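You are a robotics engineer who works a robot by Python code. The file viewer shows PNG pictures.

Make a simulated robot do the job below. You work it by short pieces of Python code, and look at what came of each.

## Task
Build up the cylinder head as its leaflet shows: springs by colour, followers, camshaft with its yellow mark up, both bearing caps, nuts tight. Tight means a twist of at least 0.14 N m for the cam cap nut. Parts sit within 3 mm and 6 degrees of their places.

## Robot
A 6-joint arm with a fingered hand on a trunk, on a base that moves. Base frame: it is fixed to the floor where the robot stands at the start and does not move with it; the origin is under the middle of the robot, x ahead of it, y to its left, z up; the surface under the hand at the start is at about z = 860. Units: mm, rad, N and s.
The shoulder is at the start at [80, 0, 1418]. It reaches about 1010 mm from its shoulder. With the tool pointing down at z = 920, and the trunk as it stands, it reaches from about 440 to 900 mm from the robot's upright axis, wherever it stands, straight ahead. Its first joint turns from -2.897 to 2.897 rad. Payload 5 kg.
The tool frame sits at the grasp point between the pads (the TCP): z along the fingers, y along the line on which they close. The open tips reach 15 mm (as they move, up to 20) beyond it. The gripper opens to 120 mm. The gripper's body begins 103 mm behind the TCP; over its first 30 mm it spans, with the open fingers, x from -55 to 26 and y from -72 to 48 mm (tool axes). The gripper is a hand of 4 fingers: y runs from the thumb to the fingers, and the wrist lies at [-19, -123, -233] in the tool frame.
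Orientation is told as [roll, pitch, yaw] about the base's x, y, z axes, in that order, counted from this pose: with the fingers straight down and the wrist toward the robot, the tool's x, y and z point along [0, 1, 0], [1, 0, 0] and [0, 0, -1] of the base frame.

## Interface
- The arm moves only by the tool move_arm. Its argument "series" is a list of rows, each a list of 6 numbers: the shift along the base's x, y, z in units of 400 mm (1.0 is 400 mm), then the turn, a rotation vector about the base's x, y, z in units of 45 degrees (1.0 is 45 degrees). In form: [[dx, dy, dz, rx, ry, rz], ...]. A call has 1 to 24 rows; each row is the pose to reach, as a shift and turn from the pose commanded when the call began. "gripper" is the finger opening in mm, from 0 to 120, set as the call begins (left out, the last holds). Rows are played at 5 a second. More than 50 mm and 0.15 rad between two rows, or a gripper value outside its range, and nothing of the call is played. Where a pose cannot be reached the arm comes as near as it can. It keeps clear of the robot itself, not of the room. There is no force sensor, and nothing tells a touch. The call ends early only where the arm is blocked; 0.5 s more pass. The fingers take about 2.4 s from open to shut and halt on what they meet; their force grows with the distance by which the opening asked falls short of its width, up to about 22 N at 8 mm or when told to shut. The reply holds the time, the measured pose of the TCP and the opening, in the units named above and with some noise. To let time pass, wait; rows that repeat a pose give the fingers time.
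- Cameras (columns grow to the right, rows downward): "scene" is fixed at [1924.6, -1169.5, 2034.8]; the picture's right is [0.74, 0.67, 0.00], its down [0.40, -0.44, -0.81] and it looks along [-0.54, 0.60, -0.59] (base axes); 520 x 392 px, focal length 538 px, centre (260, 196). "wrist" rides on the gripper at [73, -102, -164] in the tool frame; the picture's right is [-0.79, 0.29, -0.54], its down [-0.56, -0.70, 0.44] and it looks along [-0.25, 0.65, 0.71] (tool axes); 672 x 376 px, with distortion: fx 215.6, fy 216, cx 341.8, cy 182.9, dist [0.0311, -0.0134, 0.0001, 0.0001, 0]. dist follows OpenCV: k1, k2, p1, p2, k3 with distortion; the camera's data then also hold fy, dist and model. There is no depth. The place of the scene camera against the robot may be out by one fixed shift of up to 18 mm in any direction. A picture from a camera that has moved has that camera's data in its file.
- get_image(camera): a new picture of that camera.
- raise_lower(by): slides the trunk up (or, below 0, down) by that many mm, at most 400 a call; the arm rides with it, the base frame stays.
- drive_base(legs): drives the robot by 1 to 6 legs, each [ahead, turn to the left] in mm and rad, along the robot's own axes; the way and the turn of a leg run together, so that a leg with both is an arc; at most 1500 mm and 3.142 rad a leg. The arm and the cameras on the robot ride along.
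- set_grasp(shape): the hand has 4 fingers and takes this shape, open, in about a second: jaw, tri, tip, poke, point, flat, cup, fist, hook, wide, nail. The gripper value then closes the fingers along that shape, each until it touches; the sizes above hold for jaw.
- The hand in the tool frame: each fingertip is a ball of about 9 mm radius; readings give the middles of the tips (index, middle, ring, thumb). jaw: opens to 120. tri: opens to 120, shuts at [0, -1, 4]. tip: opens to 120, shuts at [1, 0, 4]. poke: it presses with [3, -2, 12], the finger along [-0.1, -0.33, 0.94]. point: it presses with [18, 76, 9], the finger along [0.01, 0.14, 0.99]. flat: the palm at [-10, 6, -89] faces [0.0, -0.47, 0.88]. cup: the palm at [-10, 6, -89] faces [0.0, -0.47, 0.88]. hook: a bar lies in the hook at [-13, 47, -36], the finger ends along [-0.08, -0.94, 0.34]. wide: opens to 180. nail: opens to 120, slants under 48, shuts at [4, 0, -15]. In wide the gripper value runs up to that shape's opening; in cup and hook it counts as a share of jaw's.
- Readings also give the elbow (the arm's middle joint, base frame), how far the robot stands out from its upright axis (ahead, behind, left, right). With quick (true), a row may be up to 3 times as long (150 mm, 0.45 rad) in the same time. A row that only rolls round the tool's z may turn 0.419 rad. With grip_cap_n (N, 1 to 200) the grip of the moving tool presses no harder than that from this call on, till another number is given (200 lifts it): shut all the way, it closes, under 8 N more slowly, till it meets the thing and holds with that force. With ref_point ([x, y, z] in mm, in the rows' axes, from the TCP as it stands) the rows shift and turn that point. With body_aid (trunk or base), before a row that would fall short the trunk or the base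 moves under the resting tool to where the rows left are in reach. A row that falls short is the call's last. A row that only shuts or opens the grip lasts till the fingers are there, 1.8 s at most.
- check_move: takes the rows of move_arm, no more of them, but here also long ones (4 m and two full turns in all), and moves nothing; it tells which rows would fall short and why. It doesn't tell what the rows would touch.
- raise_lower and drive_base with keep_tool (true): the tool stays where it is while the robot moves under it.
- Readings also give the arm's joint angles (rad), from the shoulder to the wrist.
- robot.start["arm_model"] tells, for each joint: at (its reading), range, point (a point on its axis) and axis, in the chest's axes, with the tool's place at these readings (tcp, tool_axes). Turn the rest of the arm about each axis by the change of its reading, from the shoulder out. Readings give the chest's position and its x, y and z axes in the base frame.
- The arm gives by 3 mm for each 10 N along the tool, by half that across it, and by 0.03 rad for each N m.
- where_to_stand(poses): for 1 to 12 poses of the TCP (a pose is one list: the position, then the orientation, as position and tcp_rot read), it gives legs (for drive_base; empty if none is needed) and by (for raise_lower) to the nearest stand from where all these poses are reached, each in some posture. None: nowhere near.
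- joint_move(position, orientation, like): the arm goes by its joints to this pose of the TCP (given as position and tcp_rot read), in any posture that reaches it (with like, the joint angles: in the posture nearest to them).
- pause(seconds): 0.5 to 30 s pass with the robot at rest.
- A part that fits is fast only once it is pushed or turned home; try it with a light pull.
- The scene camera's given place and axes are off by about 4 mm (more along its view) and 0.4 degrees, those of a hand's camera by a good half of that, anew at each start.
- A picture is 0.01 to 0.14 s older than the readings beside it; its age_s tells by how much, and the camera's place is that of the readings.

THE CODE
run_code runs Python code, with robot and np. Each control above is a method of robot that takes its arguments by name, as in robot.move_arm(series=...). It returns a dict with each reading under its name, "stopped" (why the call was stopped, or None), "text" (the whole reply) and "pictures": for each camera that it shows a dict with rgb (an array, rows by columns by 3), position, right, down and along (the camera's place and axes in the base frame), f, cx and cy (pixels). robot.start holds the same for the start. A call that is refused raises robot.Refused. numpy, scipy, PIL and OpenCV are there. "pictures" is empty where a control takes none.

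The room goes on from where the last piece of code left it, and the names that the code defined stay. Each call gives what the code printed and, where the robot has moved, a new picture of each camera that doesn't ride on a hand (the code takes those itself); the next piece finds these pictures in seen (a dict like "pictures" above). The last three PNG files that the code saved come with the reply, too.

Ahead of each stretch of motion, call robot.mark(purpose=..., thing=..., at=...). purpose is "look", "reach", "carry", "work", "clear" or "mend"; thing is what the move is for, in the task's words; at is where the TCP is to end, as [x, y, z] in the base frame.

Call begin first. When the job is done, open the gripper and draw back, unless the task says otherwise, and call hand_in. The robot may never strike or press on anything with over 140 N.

Request:
begin()

```text
The code runs in /workdir/runs/start0.
time: 0.0
position: [715.9, -1.9, 1213.7]
tcp_rot: [0.0, -0.002, 0.001]
gripper_width: 119.5
shape: jaw
fingertips: [[8.0, 68.1, 4.4], [-13.9, 69.2, 4.6], [-36.0, 68.5, -1.3], [0.0, -69.9, 2.3]]
joint angles: [0.042, 0.805, 0.0, 1.854, 0.028, -2.011, -0.021]
elbow: [398.4, -12.4, 1161.5]
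trunk travel left (down, up): [-697.0, 143.0]
robot x, y, heading: [0.4, -1.2, 0.003]
stands out: [807.0, 296.0, 338.0, 338.0]
chest position: [-0.9, -1.0, 1417.8]
chest axes: [[1.0, 0.0, -0.0001], [0.0, 1.0, 0.0], [0.0001, 0.0, 1.0]]
at 0 s; pictures: scene
```

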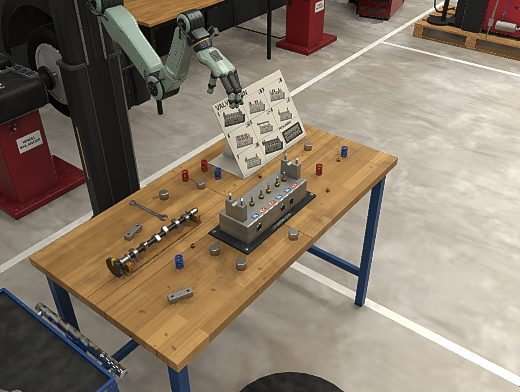

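```python
import numpy as np, cv2, json
from PIL import Image
print({k:(v if k!='pictures' else list(v.keys())) for k,v in robot.start.items()})
s=robot.get_image(camera='scene'); w=robot.get_image(camera='wrist')
print(s.keys()); 
for p in (s,w):
    print({k:v for k,v in p.items() if k!='pictures'})
    for c,d in p['pictures'].items():
        print(c,{k:v for k,v in d.items() if k!='rgb'})
S=s['pictures']['scene'];W=w['pictures']['wrist']
Image.fromarray(S['rgb']).resize((1560,1176),Image.LANCZOS).save('s.png')
Image.fromarray(W['rgb']).resize((1680,940),Image.LANCZOS).save('w.png')
```

```text
{'stopped': None, 'text': 'time: 0.0\nposition: [715.9, -1.9, 1213.7]\ntcp_rot: [0.0, -0.002, 0.001]\ngripper_width: 119.5\nshape: jaw\nfingertips: [[8.0, 68.1, 4.4], [-13.9, 69.2, 4.6], [-36.0, 68.5, -1.3], [0.0, -69.9, 2.3]]\njoint angles: [0.042, 0.805, 0.0, 1.854, 0.028, -2.011, -0.021]\nelbow: [398.4, -12.4, 1161.5]\ntrunk travel left (down, up): [-697.0, 143.0]\nrobot x, y, heading: [0.4, -1.2, 0.003]\nstands out: [807.0, 296.0, 338.0, 338.0]\nchest position: [-0.9, -1.0, 1417.8]\nchest axes: [[1.0, 0.0, -0.0001], [0.0, 1.0, 0.0], [0.0001, 0.0, 1.0]]', 'time': 0.0, 'position': [715.9, -1.9, 1213.7], 'tcp_rot': [0.0, -0.002, 0.001], 'gripper_width': 119.5, 'shape': 'jaw', 'fingertips': [[8.0, 68.1, 4.4], [-13.9, 69.2, 4.6], [-36.0, 68.5, -1.3], [0.0, -69.9, 2.3]], 'joint angles': [0.042, 0.805, 0.0, 1.854, 0.028, -2.011, -0.021], 'elbow': [398.4, -12.4, 1161.5], 'trunk travel left (down, up)': [-697.0, 143.0], 'robot x, y, heading': [0.4, -1.2, 0.003], 'stands out': [807.0, 296.0, 338.0, 338.0], 'chest position': [-0.9, -1.0, 1417.8], 'chest axes': [[1.0, 0.0, -0.0001], [0.0, 1.0, 0.0], [0.0001, 0.0, 1.0]], 'pictures': ['scene', 'wrist'], 'arm_model': {'at': [0.04154, 0.80477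, 0.0, 1.85354, 0.02793, -2.0101, -0.02112], 'range': [[-2.86234, 2.86234], [-1.15192, 2.16421], [0.0, 0.0], [0.03491, 2.56563], [-2.86234, 2.86234], [-2.00713, 2.00713], [-3.00197, 3.00197]], 'point': [[79.8, 0.0, 105.1], [79.8, 0.0, 0.1], [167.8, -3.6, -84.6], [399.8, -13.3, -254.2], [484.5, -16.8, -175.9], [591.8, -21.3, 28.7], [634.1, -21.2, -27.0]], 'axis': [[0.0001, 0.0, -1.0], [-0.0415, -0.9991, 0.0], [0.0, 0.0, 0.0], [-0.0415, -0.9991, 0.0], [0.4642, -0.0193, 0.8855], [-0.0168, -0.9998, -0.0129], [0.6041, 0.0001, -0.7969]], 'slides': [False, False, False, False, False, False, False], 'tcp': [715.4, -1.8, -203.9], 'tool_axes': [[0.0, 1.0, 0.0002], [1.0, 0.0, 0.0028], [0.0028, 0.0002, -1.0]]}}
dict_keys(['stopped', 'text', 'taken', 'pictures'])
{'stopped': None, 'text': 'taken', 'taken': ''}
scene {'position': array([ 1924.6, -1169.5,  2034.8]), 'right': array([0.741 , 0.6715, 0.    ]), 'down': array([ 0.398 , -0.4391, -0.8055]), 'along': array([-0.5409,  0.5968, -0.5926]), 'f': 538.5, 'cx': 260.0, 'cy': 196.0, 'age_s': 0.014}
{'stopped': None, 'text': 'taken', 'taken': ''}
wrist {'position': array([ 614.1,   71.2, 1376.6]), 'right': array([ 0.2859, -0.7894,  0.5431]), 'down': array([-0.6989, -0.5596, -0.4456]), 'along': array([ 0.6557, -0.2522, -0.7117]), 'f': 215.6, 'cx': 341.8, 'cy': 182.9, 'fy': 216.0, 'dist': array([ 0.0311, -0.0134,  0.0001,  0.0001,  0.    ]), 'model': 'radial', 'age_s': 0.039}
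at 0 s; pictures: s.png, w.png
```

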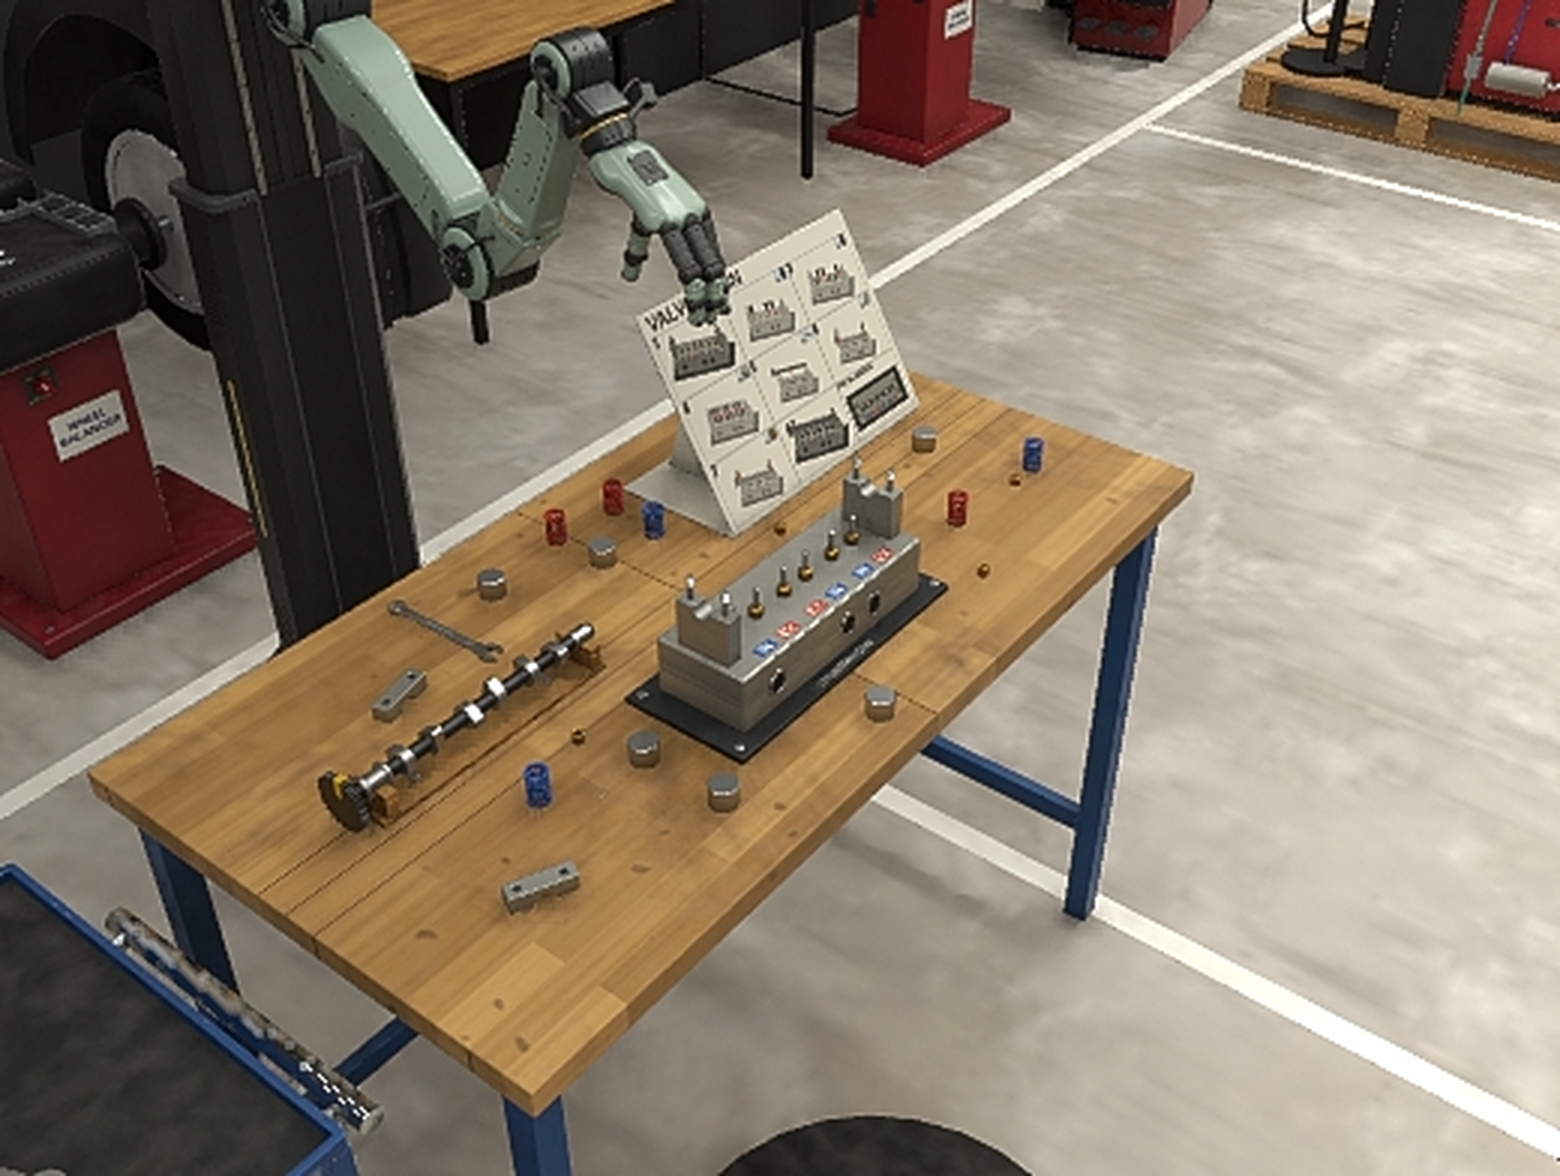

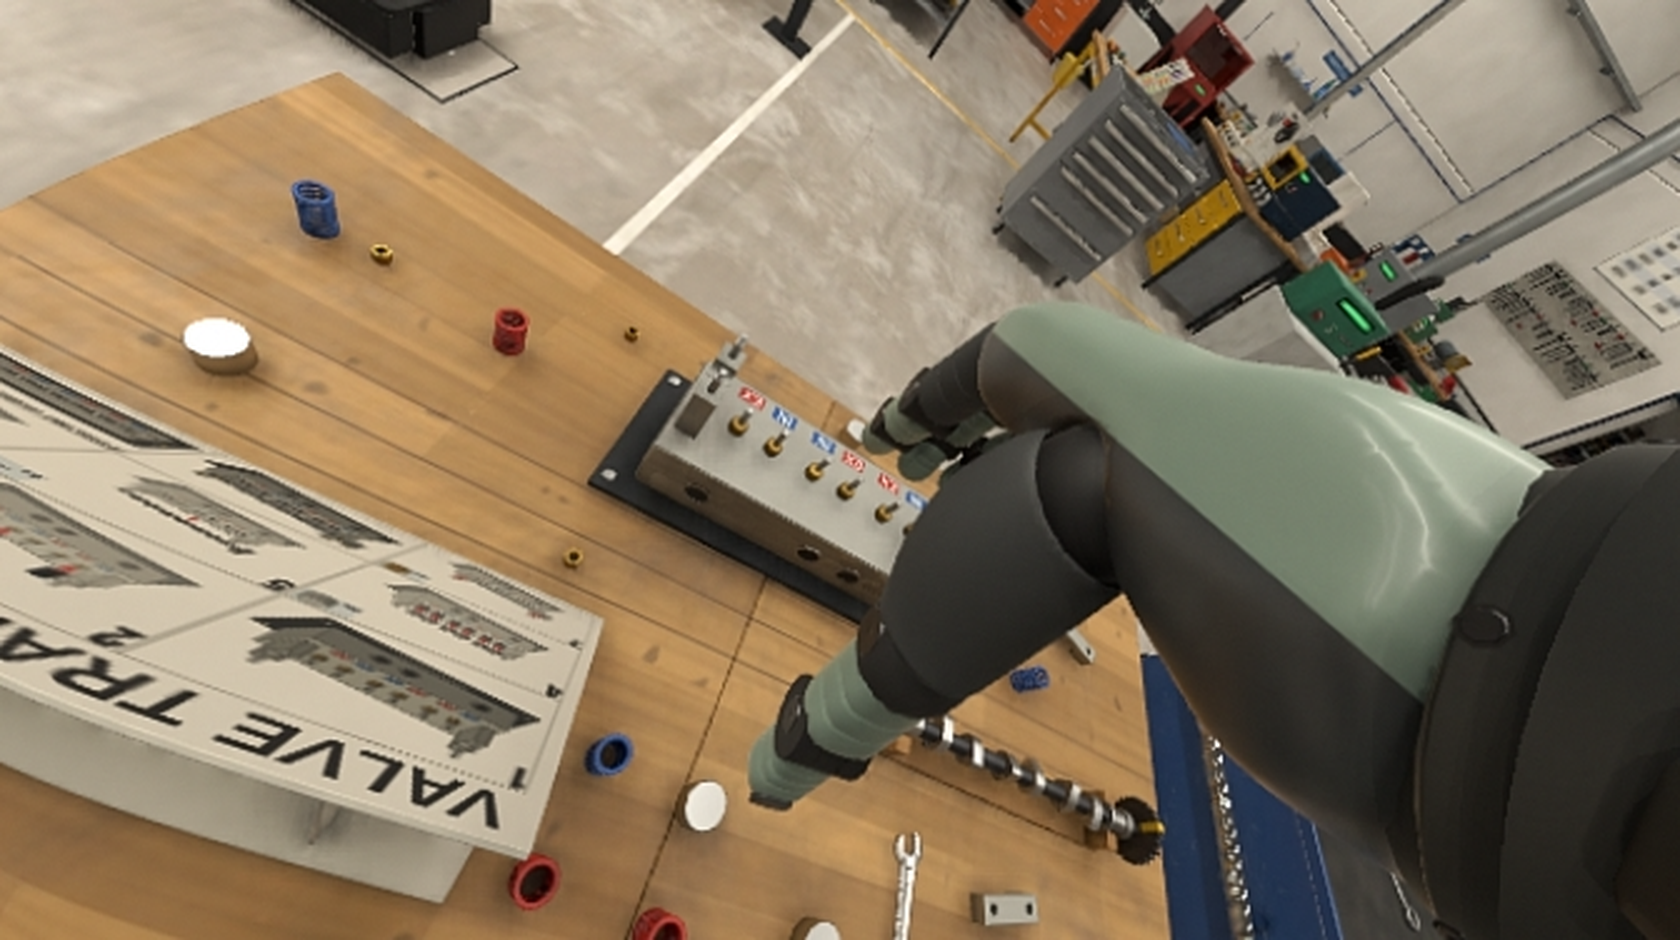

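```python
def grab(cam,n=1):
    acc=None
    for i in range(n):
        p=robot.get_image(camera=cam)['pictures'][cam]
        acc=p['rgb'].astype(np.float32) if acc is None else acc+p['rgb']
    p=dict(p); p['rgb']=np.clip(acc/n+0.5,0,255).astype(np.uint8); p['f32']=acc/n
    return p
def crop(p,x0,y0,x1,y1,k,name,grid=False):
    im=p['rgb'][y0:y1,x0:x1]
    im=cv2.resize(im,None,fx=k,fy=k,interpolation=cv2.INTER_CUBIC)
    if grid:
        im=im.copy()
        st=grid if grid is not True else 10
        for x in range((x0//st+1)*st,x1,st):
            X=int((x-x0+0.5)*k); cv2.line(im,(X,0),(X,8),(255,255,0),1); cv2.putText(im,str(x),(X-12,20),0,0.4,(255,255,0),1)
        for y in range((y0//st+1)*st,y1,st):
            Y=int((y-y0+0.5)*k); cv2.line(im,(0,Y),(8,Y),(255,255,0),1); cv2.putText(im,str(y),(10,Y+4),0,0.4,(255,255,0),1)
    Image.fromarray(im).save(name)
S0=grab('scene',12);W0=grab('wrist',12)
crop(S0,200,60,320,190,10,'a.png')
crop(S0,195,140,365,280,8,'b.png',True)
crop(W0,0,130,260,370,5,'c.png')
```

```text
at 0 s; pictures: a.png, b.png, c.png
```

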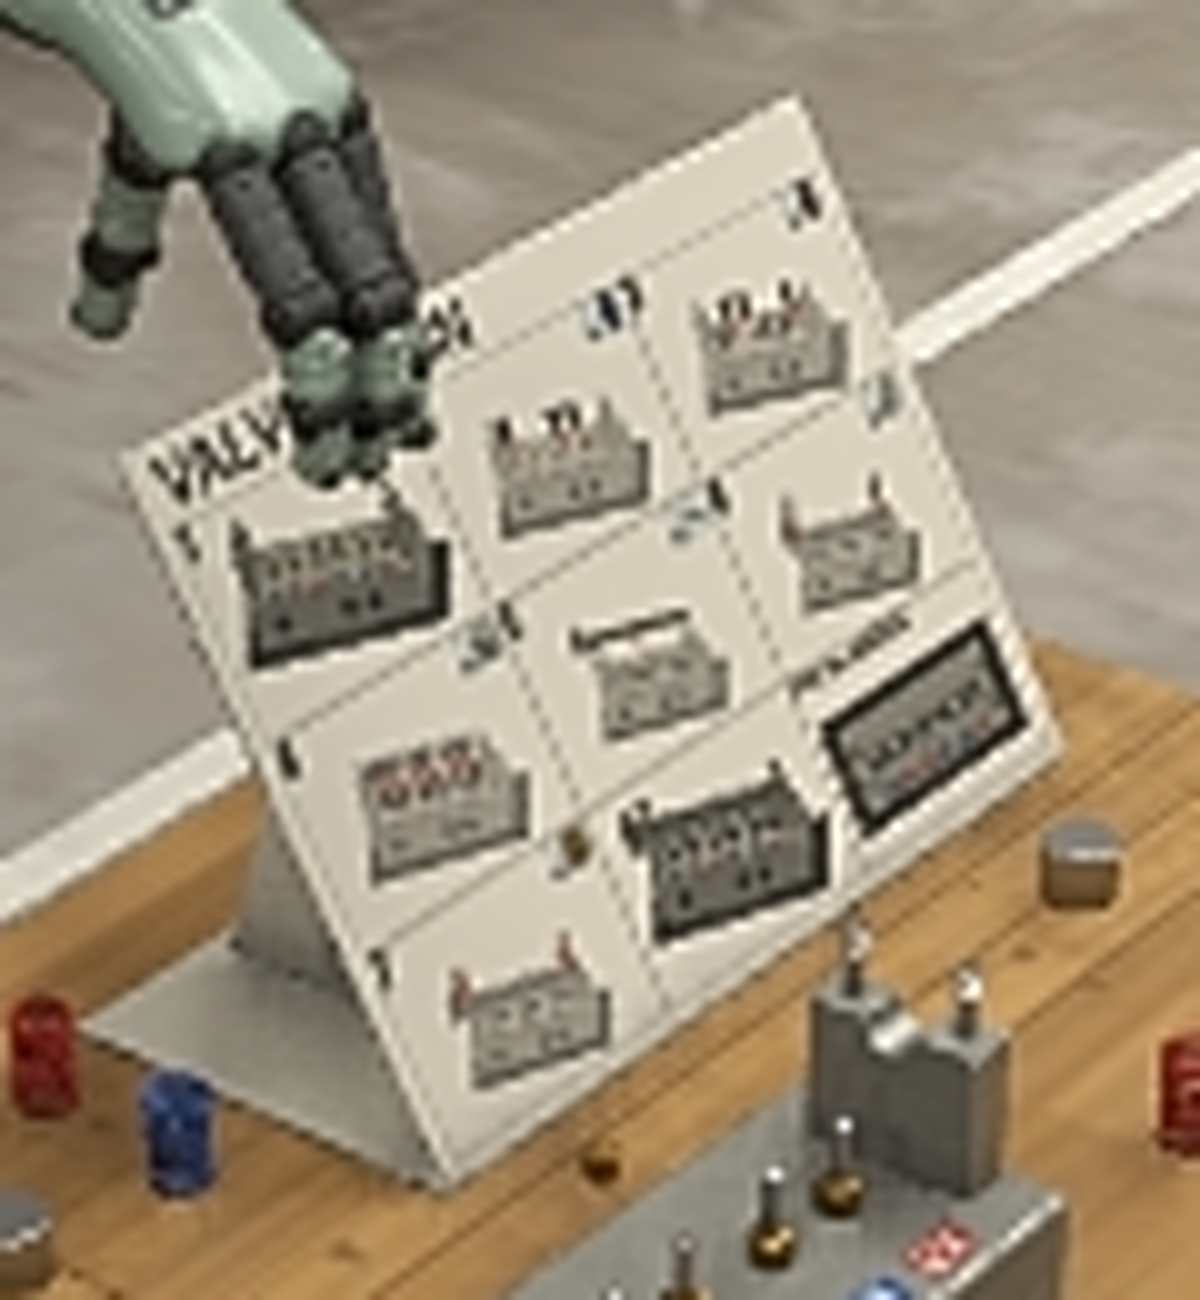

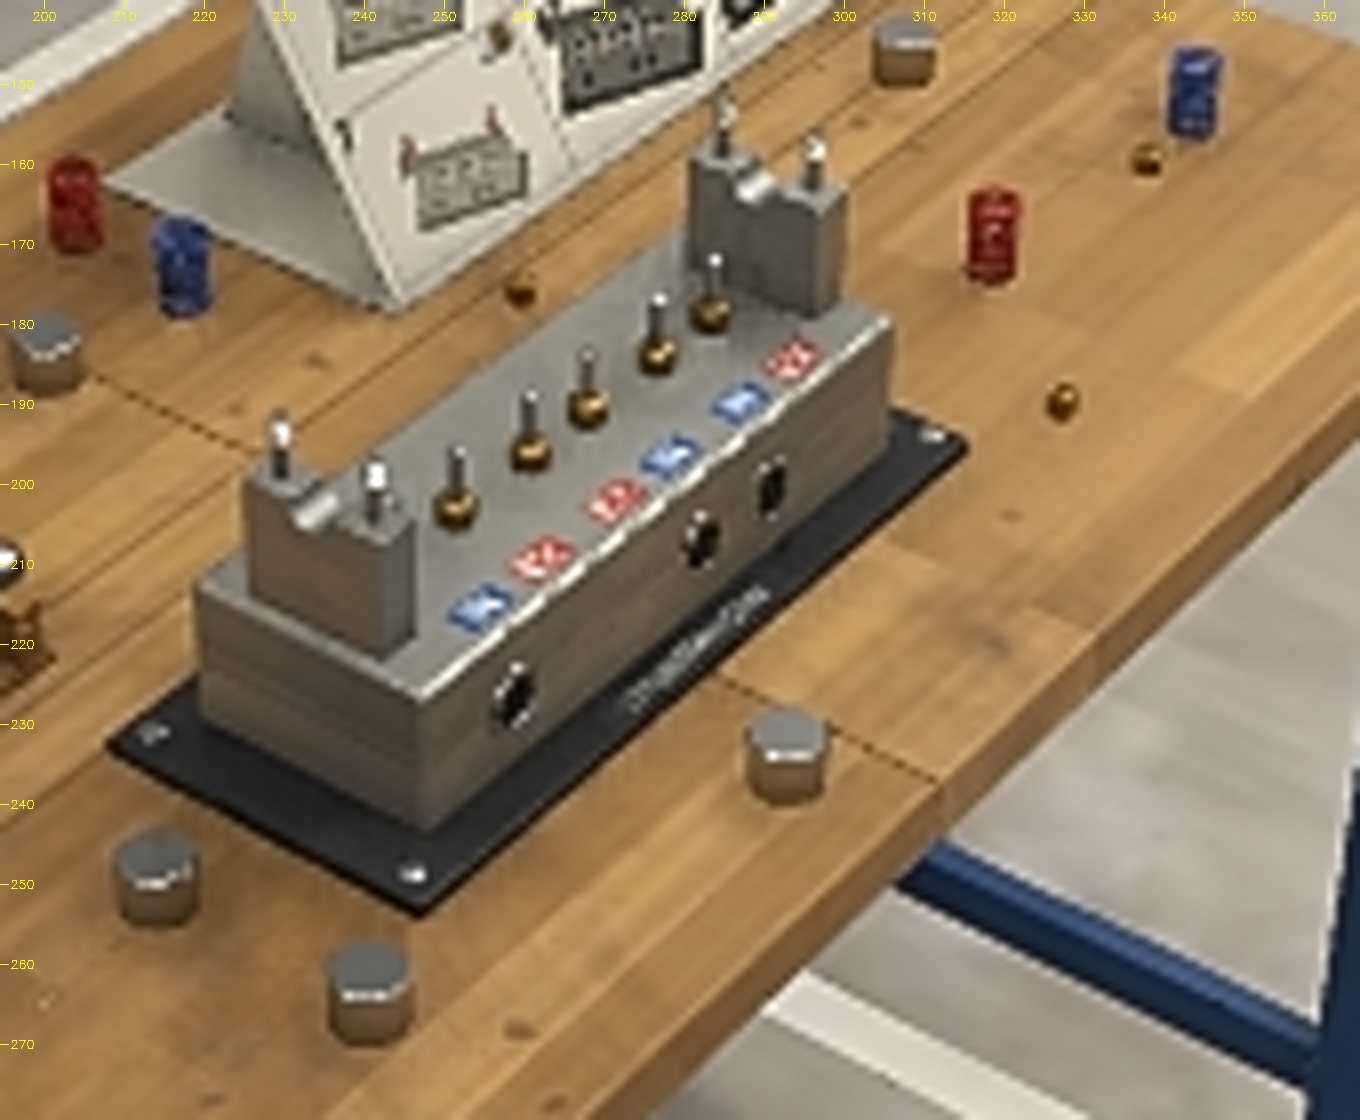

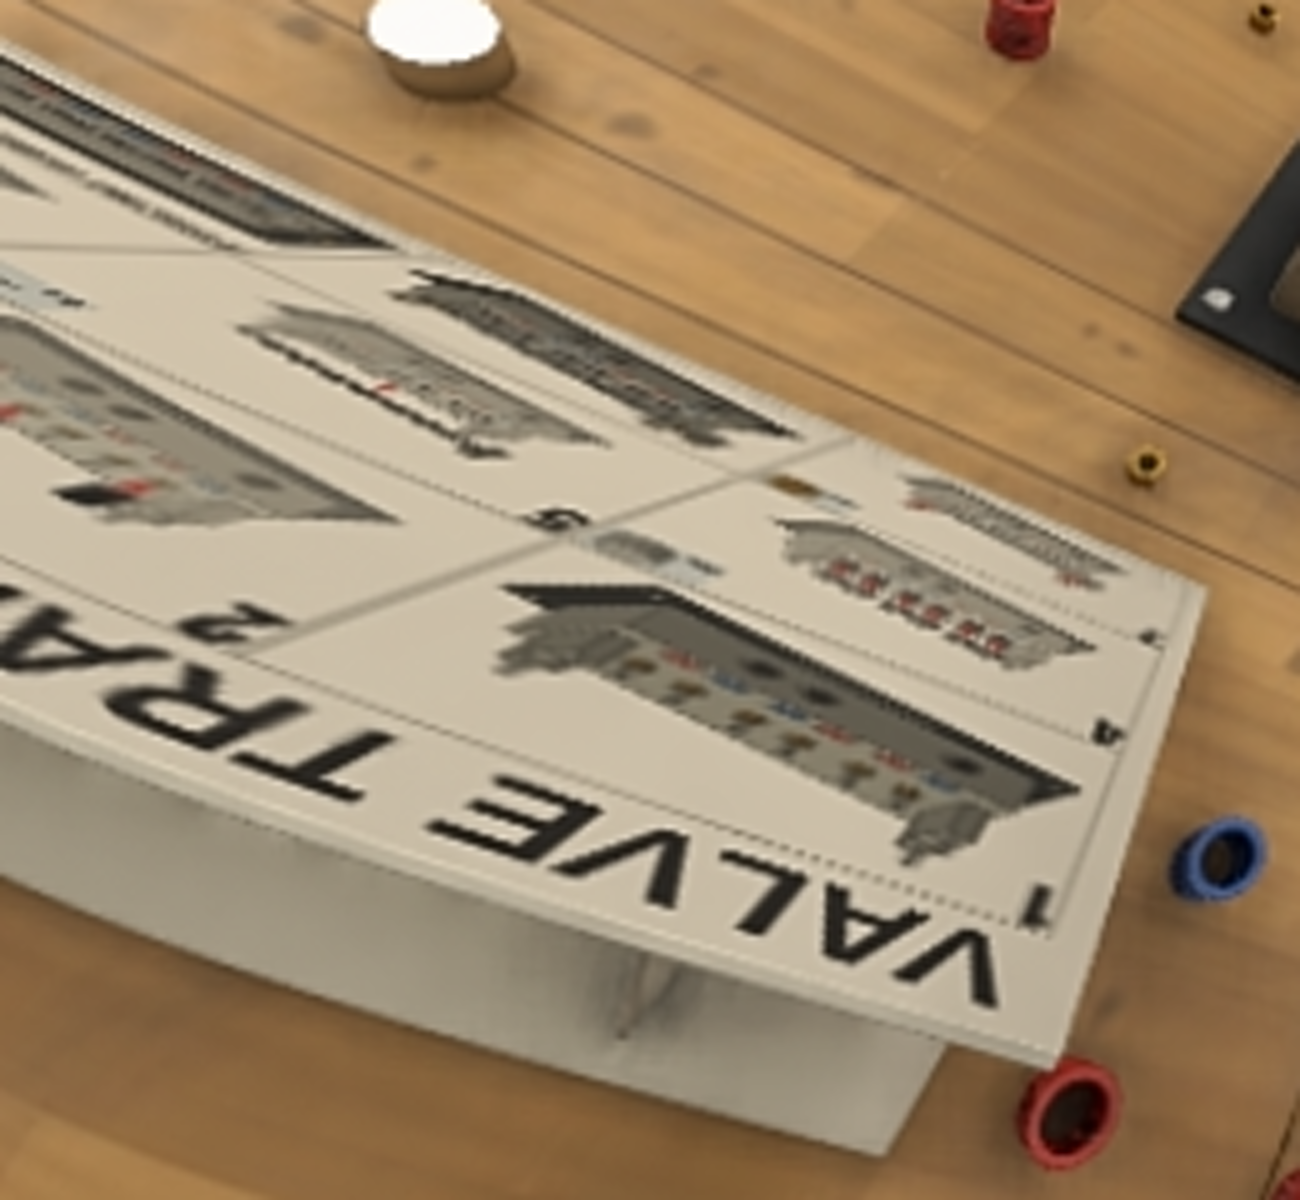

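```python
from scipy.spatial.transform import Rotation as Rot
def camR(p): return np.array([p['right'],p['down'],p['along']],float)
def ray(p,u,v):
    if 'dist' in p:
        K=np.array([[p['f'],0,p['cx']],[0,p['fy'],p['cy']],[0,0,1.]])
        xy=cv2.undistortPointsIter(np.array([[[u,v]]],float),K,np.array(p['dist'],float),None,None,(3,100,1e-10))[0,0]
    else: xy=np.array([(u-p['cx'])/p['f'],(v-p['cy'])/p['f']])
    d=camR(p).T@np.array([xy[0],xy[1],1.]); return np.array(p['position'],float),d/np.linalg.norm(d)
def onz(p,u,v,z):
    o,d=ray(p,u,v); return o+d*(z-o[2])/d[2]
def proj(p,X):
    X=np.atleast_2d(np.array(X,float)); c=(X-p['position'])@camR(p).T
    x=c[:,0]/c[:,2]; y=c[:,1]/c[:,2]
    if 'dist' in p:
        k1,k2,p1,p2,k3=p['dist']; r2=x*x+y*y; g=1+k1*r2+k2*r2*r2+k3*r2**3
        x,y=x*g+2*p1*x*y+p2*(r2+2*x*x), y*g+p1*(r2+2*y*y)+2*p2*x*y
    return np.stack([p['f']*x+p['cx'],p.get('fy',p['f'])*y+p['cy']],1)
def tri(obs):
    A=np.zeros((3,3));b=np.zeros(3)
    for p,u,v in obs:
        o,d=ray(p,u,v);M=np.eye(3)-np.outer(d,d);A+=M;b+=M@o
    X=np.linalg.solve(A,b)
    return X,[np.round(proj(p,X)[0]-[u,v],1).tolist() for p,u,v in obs]
def ortho(p,x0,x1,y0,y1,z,k,name=None,grid=50):
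    # picture: up = +x, left = +y
    xs=np.arange(x1,x0,-1/k); ys=np.arange(y1,y0,-1/k)
    YY,XX=np.meshgrid(ys,xs); P=np.stack([XX.ravel(),YY.ravel(),np.full(XX.size,z)],1)
    uv=proj(p,P).reshape(XX.shape+(2,)).astype(np.float32)
    c=(P-p['position'])@camR(p).T
    bad=((c[:,2]<=0)|(np.hypot(c[:,0],c[:,1])>2.2*c[:,2])).reshape(XX.shape)
    im=cv2.remap(p['rgb'],uv[...,0],uv[...,1],cv2.INTER_CUBIC); im[bad]=0
    if grid:
        for x in np.arange(np.ceil(x0/grid)*grid,x1,grid):
            Y=int(round((x1-x)*k)); cv2.line(im,(0,Y),(12,Y),(0,255,255),1); cv2.putText(im,str(int(x)),(14,Y+4),0,0.4,(0,255,255),1)
            for y in np.arange(np.ceil(y0/grid)*grid,y1,grid):
                X=int(round((y1-y)*k)); cv2.drawMarker(im,(X,Y),(0,255,255),cv2.MARKER_CROSS,5,1)
        for y in np.arange(np.ceil(y0/grid)*grid,y1,grid):
            X=int(round((y1-y)*k)); cv2.line(im,(X,0),(X,12),(0,255,255),1); cv2.putText(im,str(int(y)),(X-12,24),0,0.4,(0,255,255),1)
    if name: Image.fromarray(im).save(name)
    return im
np.set_printoptions(precision=2,suppress=True,linewidth=160)
ortho(S0,380,1200,-700,700,860,1.1,'a.png')
ortho(W0,380,1200,-700,700,860,1.1,'b.png')
crop(S0,90,155,230,315,8,'c.png',True)
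```

```text
at 0 s; pictures: a.png, b.png, c.png
```

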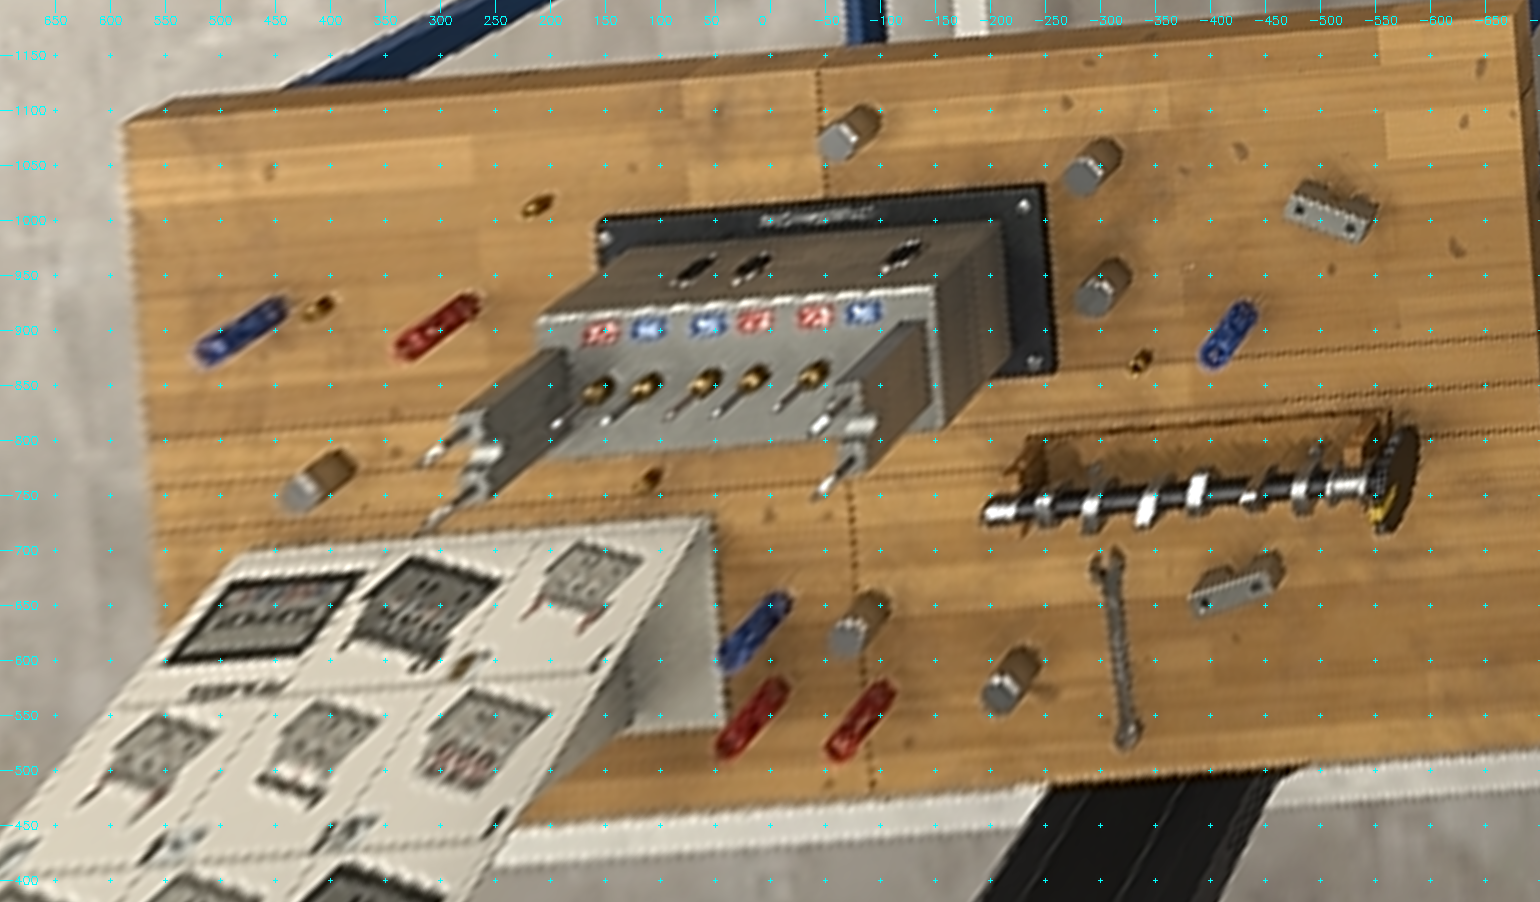

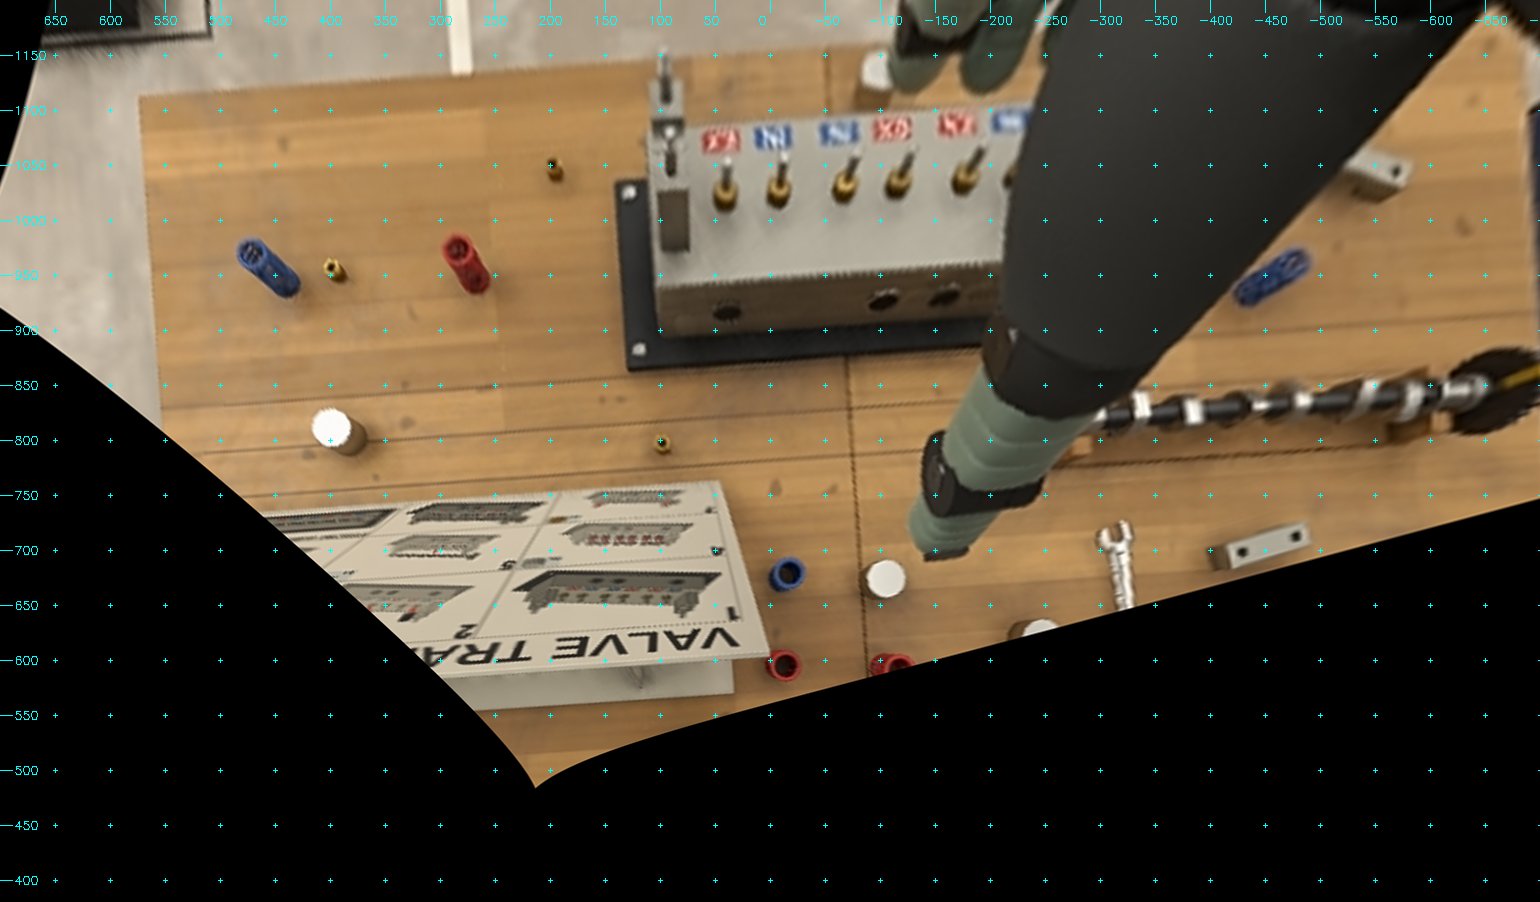

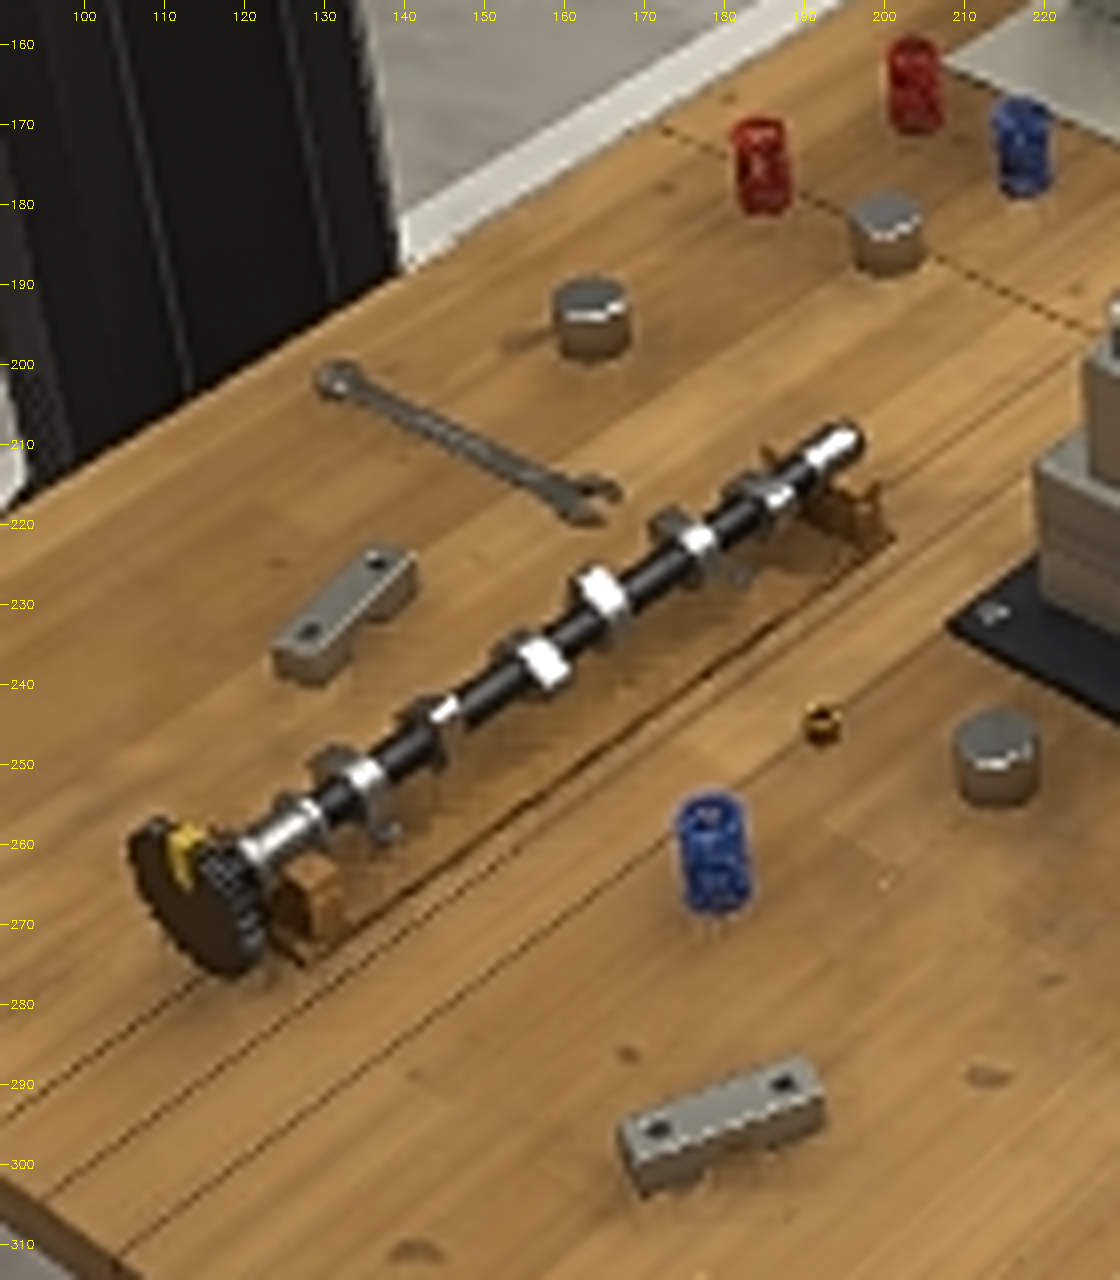

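```python
AM=robot.start['arm_model']
R0=np.array([[0,1,0],[1,0,0],[0,0,-1.]]).T
def rpy2R(r): return Rot.from_euler('xyz',r).as_matrix()@R0
def R2rpy(R): return Rot.from_matrix(R@R0.T).as_euler('xyz')
_at=np.array(AM['at']);_pt=np.array(AM['point']);_ax=np.array(AM['axis']);_rg=np.array(AM['range'])
def fk(q):
    R=np.eye(3);t=np.zeros(3);pts=[]
    for i in range(7):
        pts.append(R@_pt[i]+t)
        if i==2: continue
        Ri=Rot.from_rotvec(_ax[i]/np.linalg.norm(_ax[i])*(q[i]-_at[i])).as_matrix()
        t=t+R@(_pt[i]-Ri@_pt[i]); R=R@Ri
    return R@np.array(AM['tcp'])+t, R@np.array(AM['tool_axes']).T, np.array(pts)
print(fk(_at))
# features: (scene px),(wrist px)
crop(W0,60,20,400,260,4,'a.png',20)
crop(W0,180,240,500,376,5,'b.png',20)
crop(S0,20,0,260,130,6,'c.png',20)
print(robot.where_to_stand(poses=[[940,-100,980,0,0,0],[940,50,980,0,0,0]]))
print(robot.where_to_stand(poses=[[940,-100,980,0,0,0],[1100,-90,880,0,0,0]]))
```

```text
(array([ 715.4,   -1.8, -203.9]), array([[ 0.,  1.,  0.],
       [ 1.,  0.,  0.],
       [ 0.,  0., -1.]]), array([[  79.8,    0. ,  105.1],
       [  79.8,    0. ,    0.1],
       [ 167.8,   -3.6,  -84.6],
       [ 399.8,  -13.3, -254.2],
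       [ 484.5,  -16.8, -175.9],
       [ 591.8,  -21.3,   28.7],
       [ 634.1,  -21.2,  -27. ]]))
{'stopped': None, 'text': 'legs: [[150.0, 0.0]]\nby: -100.0', 'legs': [[150.0, 0.0]], 'by': -100.0, 'pictures': {}}
{'stopped': None, 'text': 'legs: [[0.0, -0.785], [318.2, 0.0], [0.0, 0.785]]\nby: -200.0', 'legs': [[0.0, -0.785], [318.2, 0.0], [0.0, 0.785]], 'by': -200.0, 'pictures': {}}
at 0 s; pictures: scene, a.png, b.png, c.png
```

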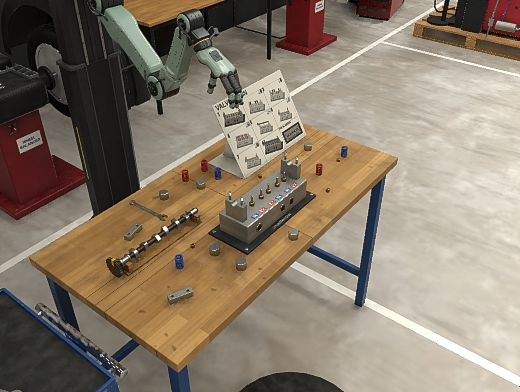

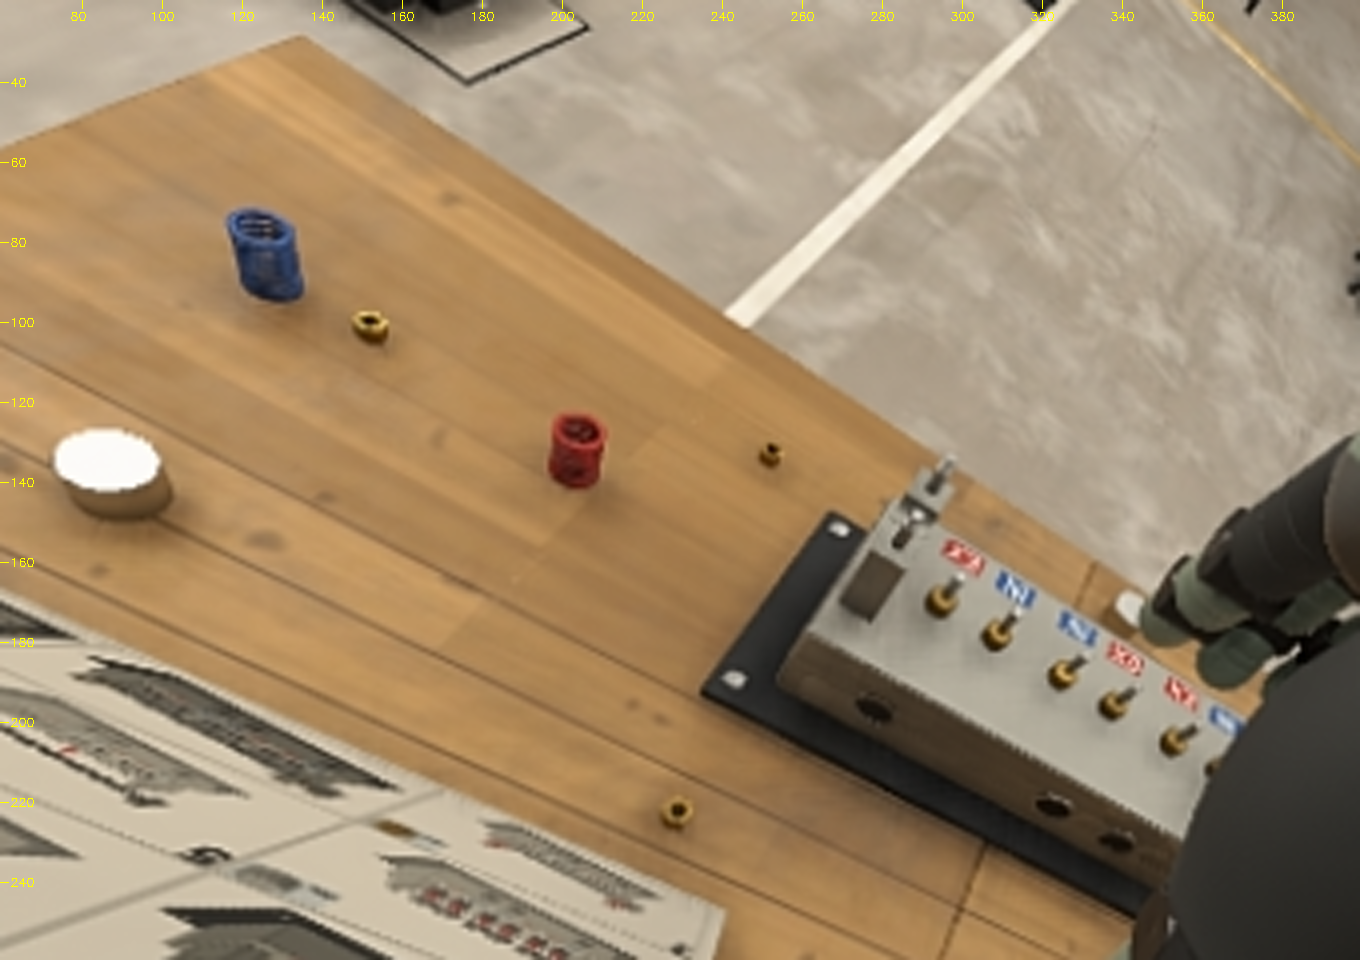

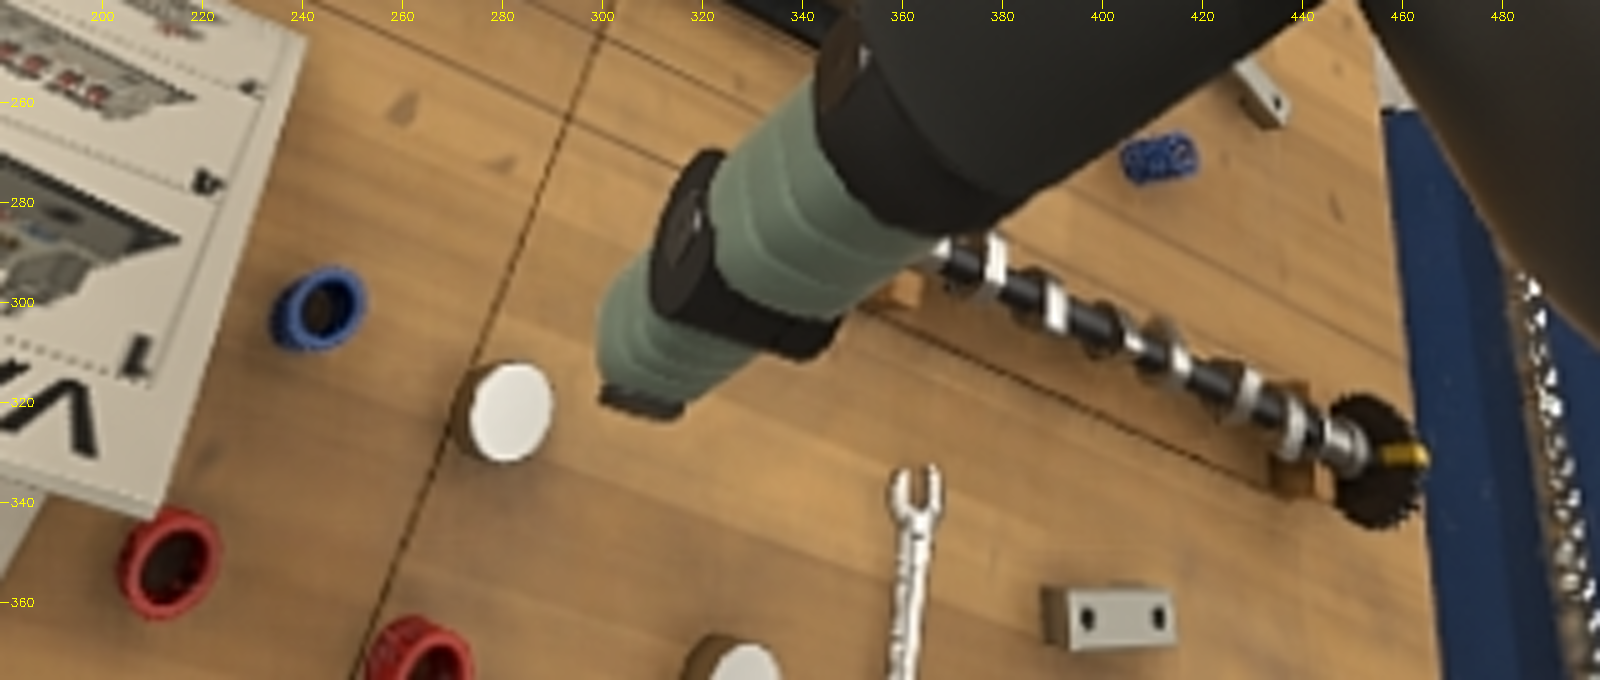

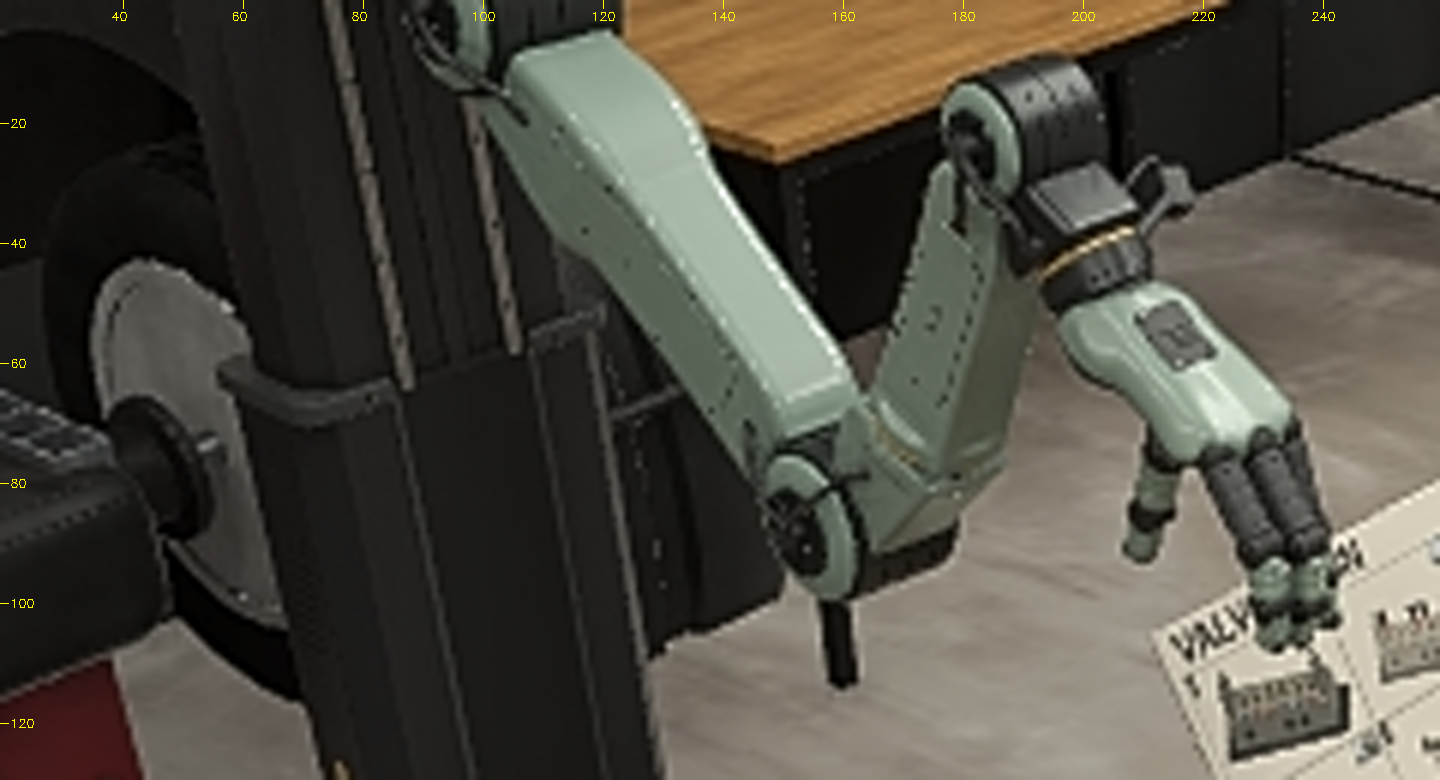

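```python
F={'N1':((337.75,159.4),(152,101)),'N2':((327.25,189.75),(252,133.25)),'N3':((259.5,176),(228.75,222.5)),
'bolt':((311,193.9),(269,151.5)),'leafB':((244.1,177.6),(240.5,246.5)),'leafT':((211.5,105),(211.1,342.5)),
'corner':((397.2,156.2),(135,28.25)),'c1a':((136.75,225),(397.1,363.1)),'c1b':((128.25,233.4),(411.3,363.1)),
'c2':((171.6,295.6),(435.1,260.1)),'F1':((200.1,181.4),(281.7,321.7)),'F2':((307.6,143.6),(86.25,134.5)),
'v6':((283.4,178.4),(294.8,169.8)),'v5':((276.8,183.9),(308.8,178.3)),'v4':((268,190.6),(325.3,188.2)),'v3':((260.8,196),(337.7,195.8)),'v2':((251.5,203.1),(353,205)),
'stud++':((296.4,157.5),(296.5,135.5)),'stud-+':((285,153),(288.7,148.5)),
'yellow':((113,259),(463.5,330.3)),'B1top':((217.3,168.4),(244.7,300.8)),'R1top':((203.7,160.8),(214,351.5))}
for k,(a,b) in F.items():
    X,r=tri([(S0,*a),(W0,*b)]); print(k,X,r)
print(proj(S0,[[646,-2,1211.5],[784,6,1209.3],[785,-16,1209],[784.5,-38,1215]]))
```

```text
N1 [937.86 380.64 883.74] [[0.2, -0.2], [0.3, 0.5]]
N2 [1027.63  190.42  879.85] [[0.3, -0.2], [0.2, 0.5]]
N3 [785.4   92.82 880.65] [[1.4, -0.5], [0.8, 2.6]]
bolt [1003.56  125.18  884.91] [[0.5, -0.3], [0.3, 0.9]]
leafB [752.82  44.22 882.59] [[1.8, -0.4], [1.0, 3.4]]
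leafT [ 605.26   33.28 1138.37] [[1.9, 0.1], [1.7, 9.8]]
corner [1098.03  561.08  878.22] [[-0.5, 0.7], [-0.7, -1.6]]
c1a [ 689.45 -410.28  886.8 ] [[2.1, 0.8], [1.9, 3.7]]
c1b [ 703.22 -456.06  886.8 ] [[1.9, 0.8], [1.8, 3.2]]
c2 [1018.6  -539.67  887.89] [[1.8, 0.3], [1.0, 1.5]]
F1 [664.81 -98.7  894.78] [[2.0, 0.2], [1.2, 4.4]]
F2 [793.8  369.5  904.14] [[0.3, -0.2], [0.5, 0.9]]
v6 [938.47  45.09 963.83] [[0.7, -0.4], [0.4, 1.2]]
v5 [942.14   5.8  962.32] [[0.8, -0.4], [0.4, 1.3]]
v4 [945.77 -43.19 961.62] [[1.1, -0.4], [0.5, 1.5]]
v3 [948.37 -82.02 961.09] [[1.2, -0.4], [0.5, 1.6]]
v2 [ 952.29 -131.84  960.73] [[1.3, -0.3], [0.6, 1.7]]
stud++ [ 958.68   86.17 1039.67] [[0.5, -0.3], [0.2, 1.0]]
stud-+ [ 912.49   81.81 1041.46] [[0.8, -0.5], [0.5, 1.7]]
yellow [ 822.84 -591.06  941.2 ] [[2.0, 0.8], [1.9, 2.4]]
B1top [668.06 -12.72 912.93] [[1.9, -0.0], [1.0, 4.2]]
R1top [592.03 -10.02 911.95] [[2.2, 0.2], [1.1, 6.3]]
[[213.08  93.15]
 [243.37 105.09]
 [239.03 107.5 ]
 [234.25 108.08]]
at 0 s; pictures: none, as the robot has not moved
```

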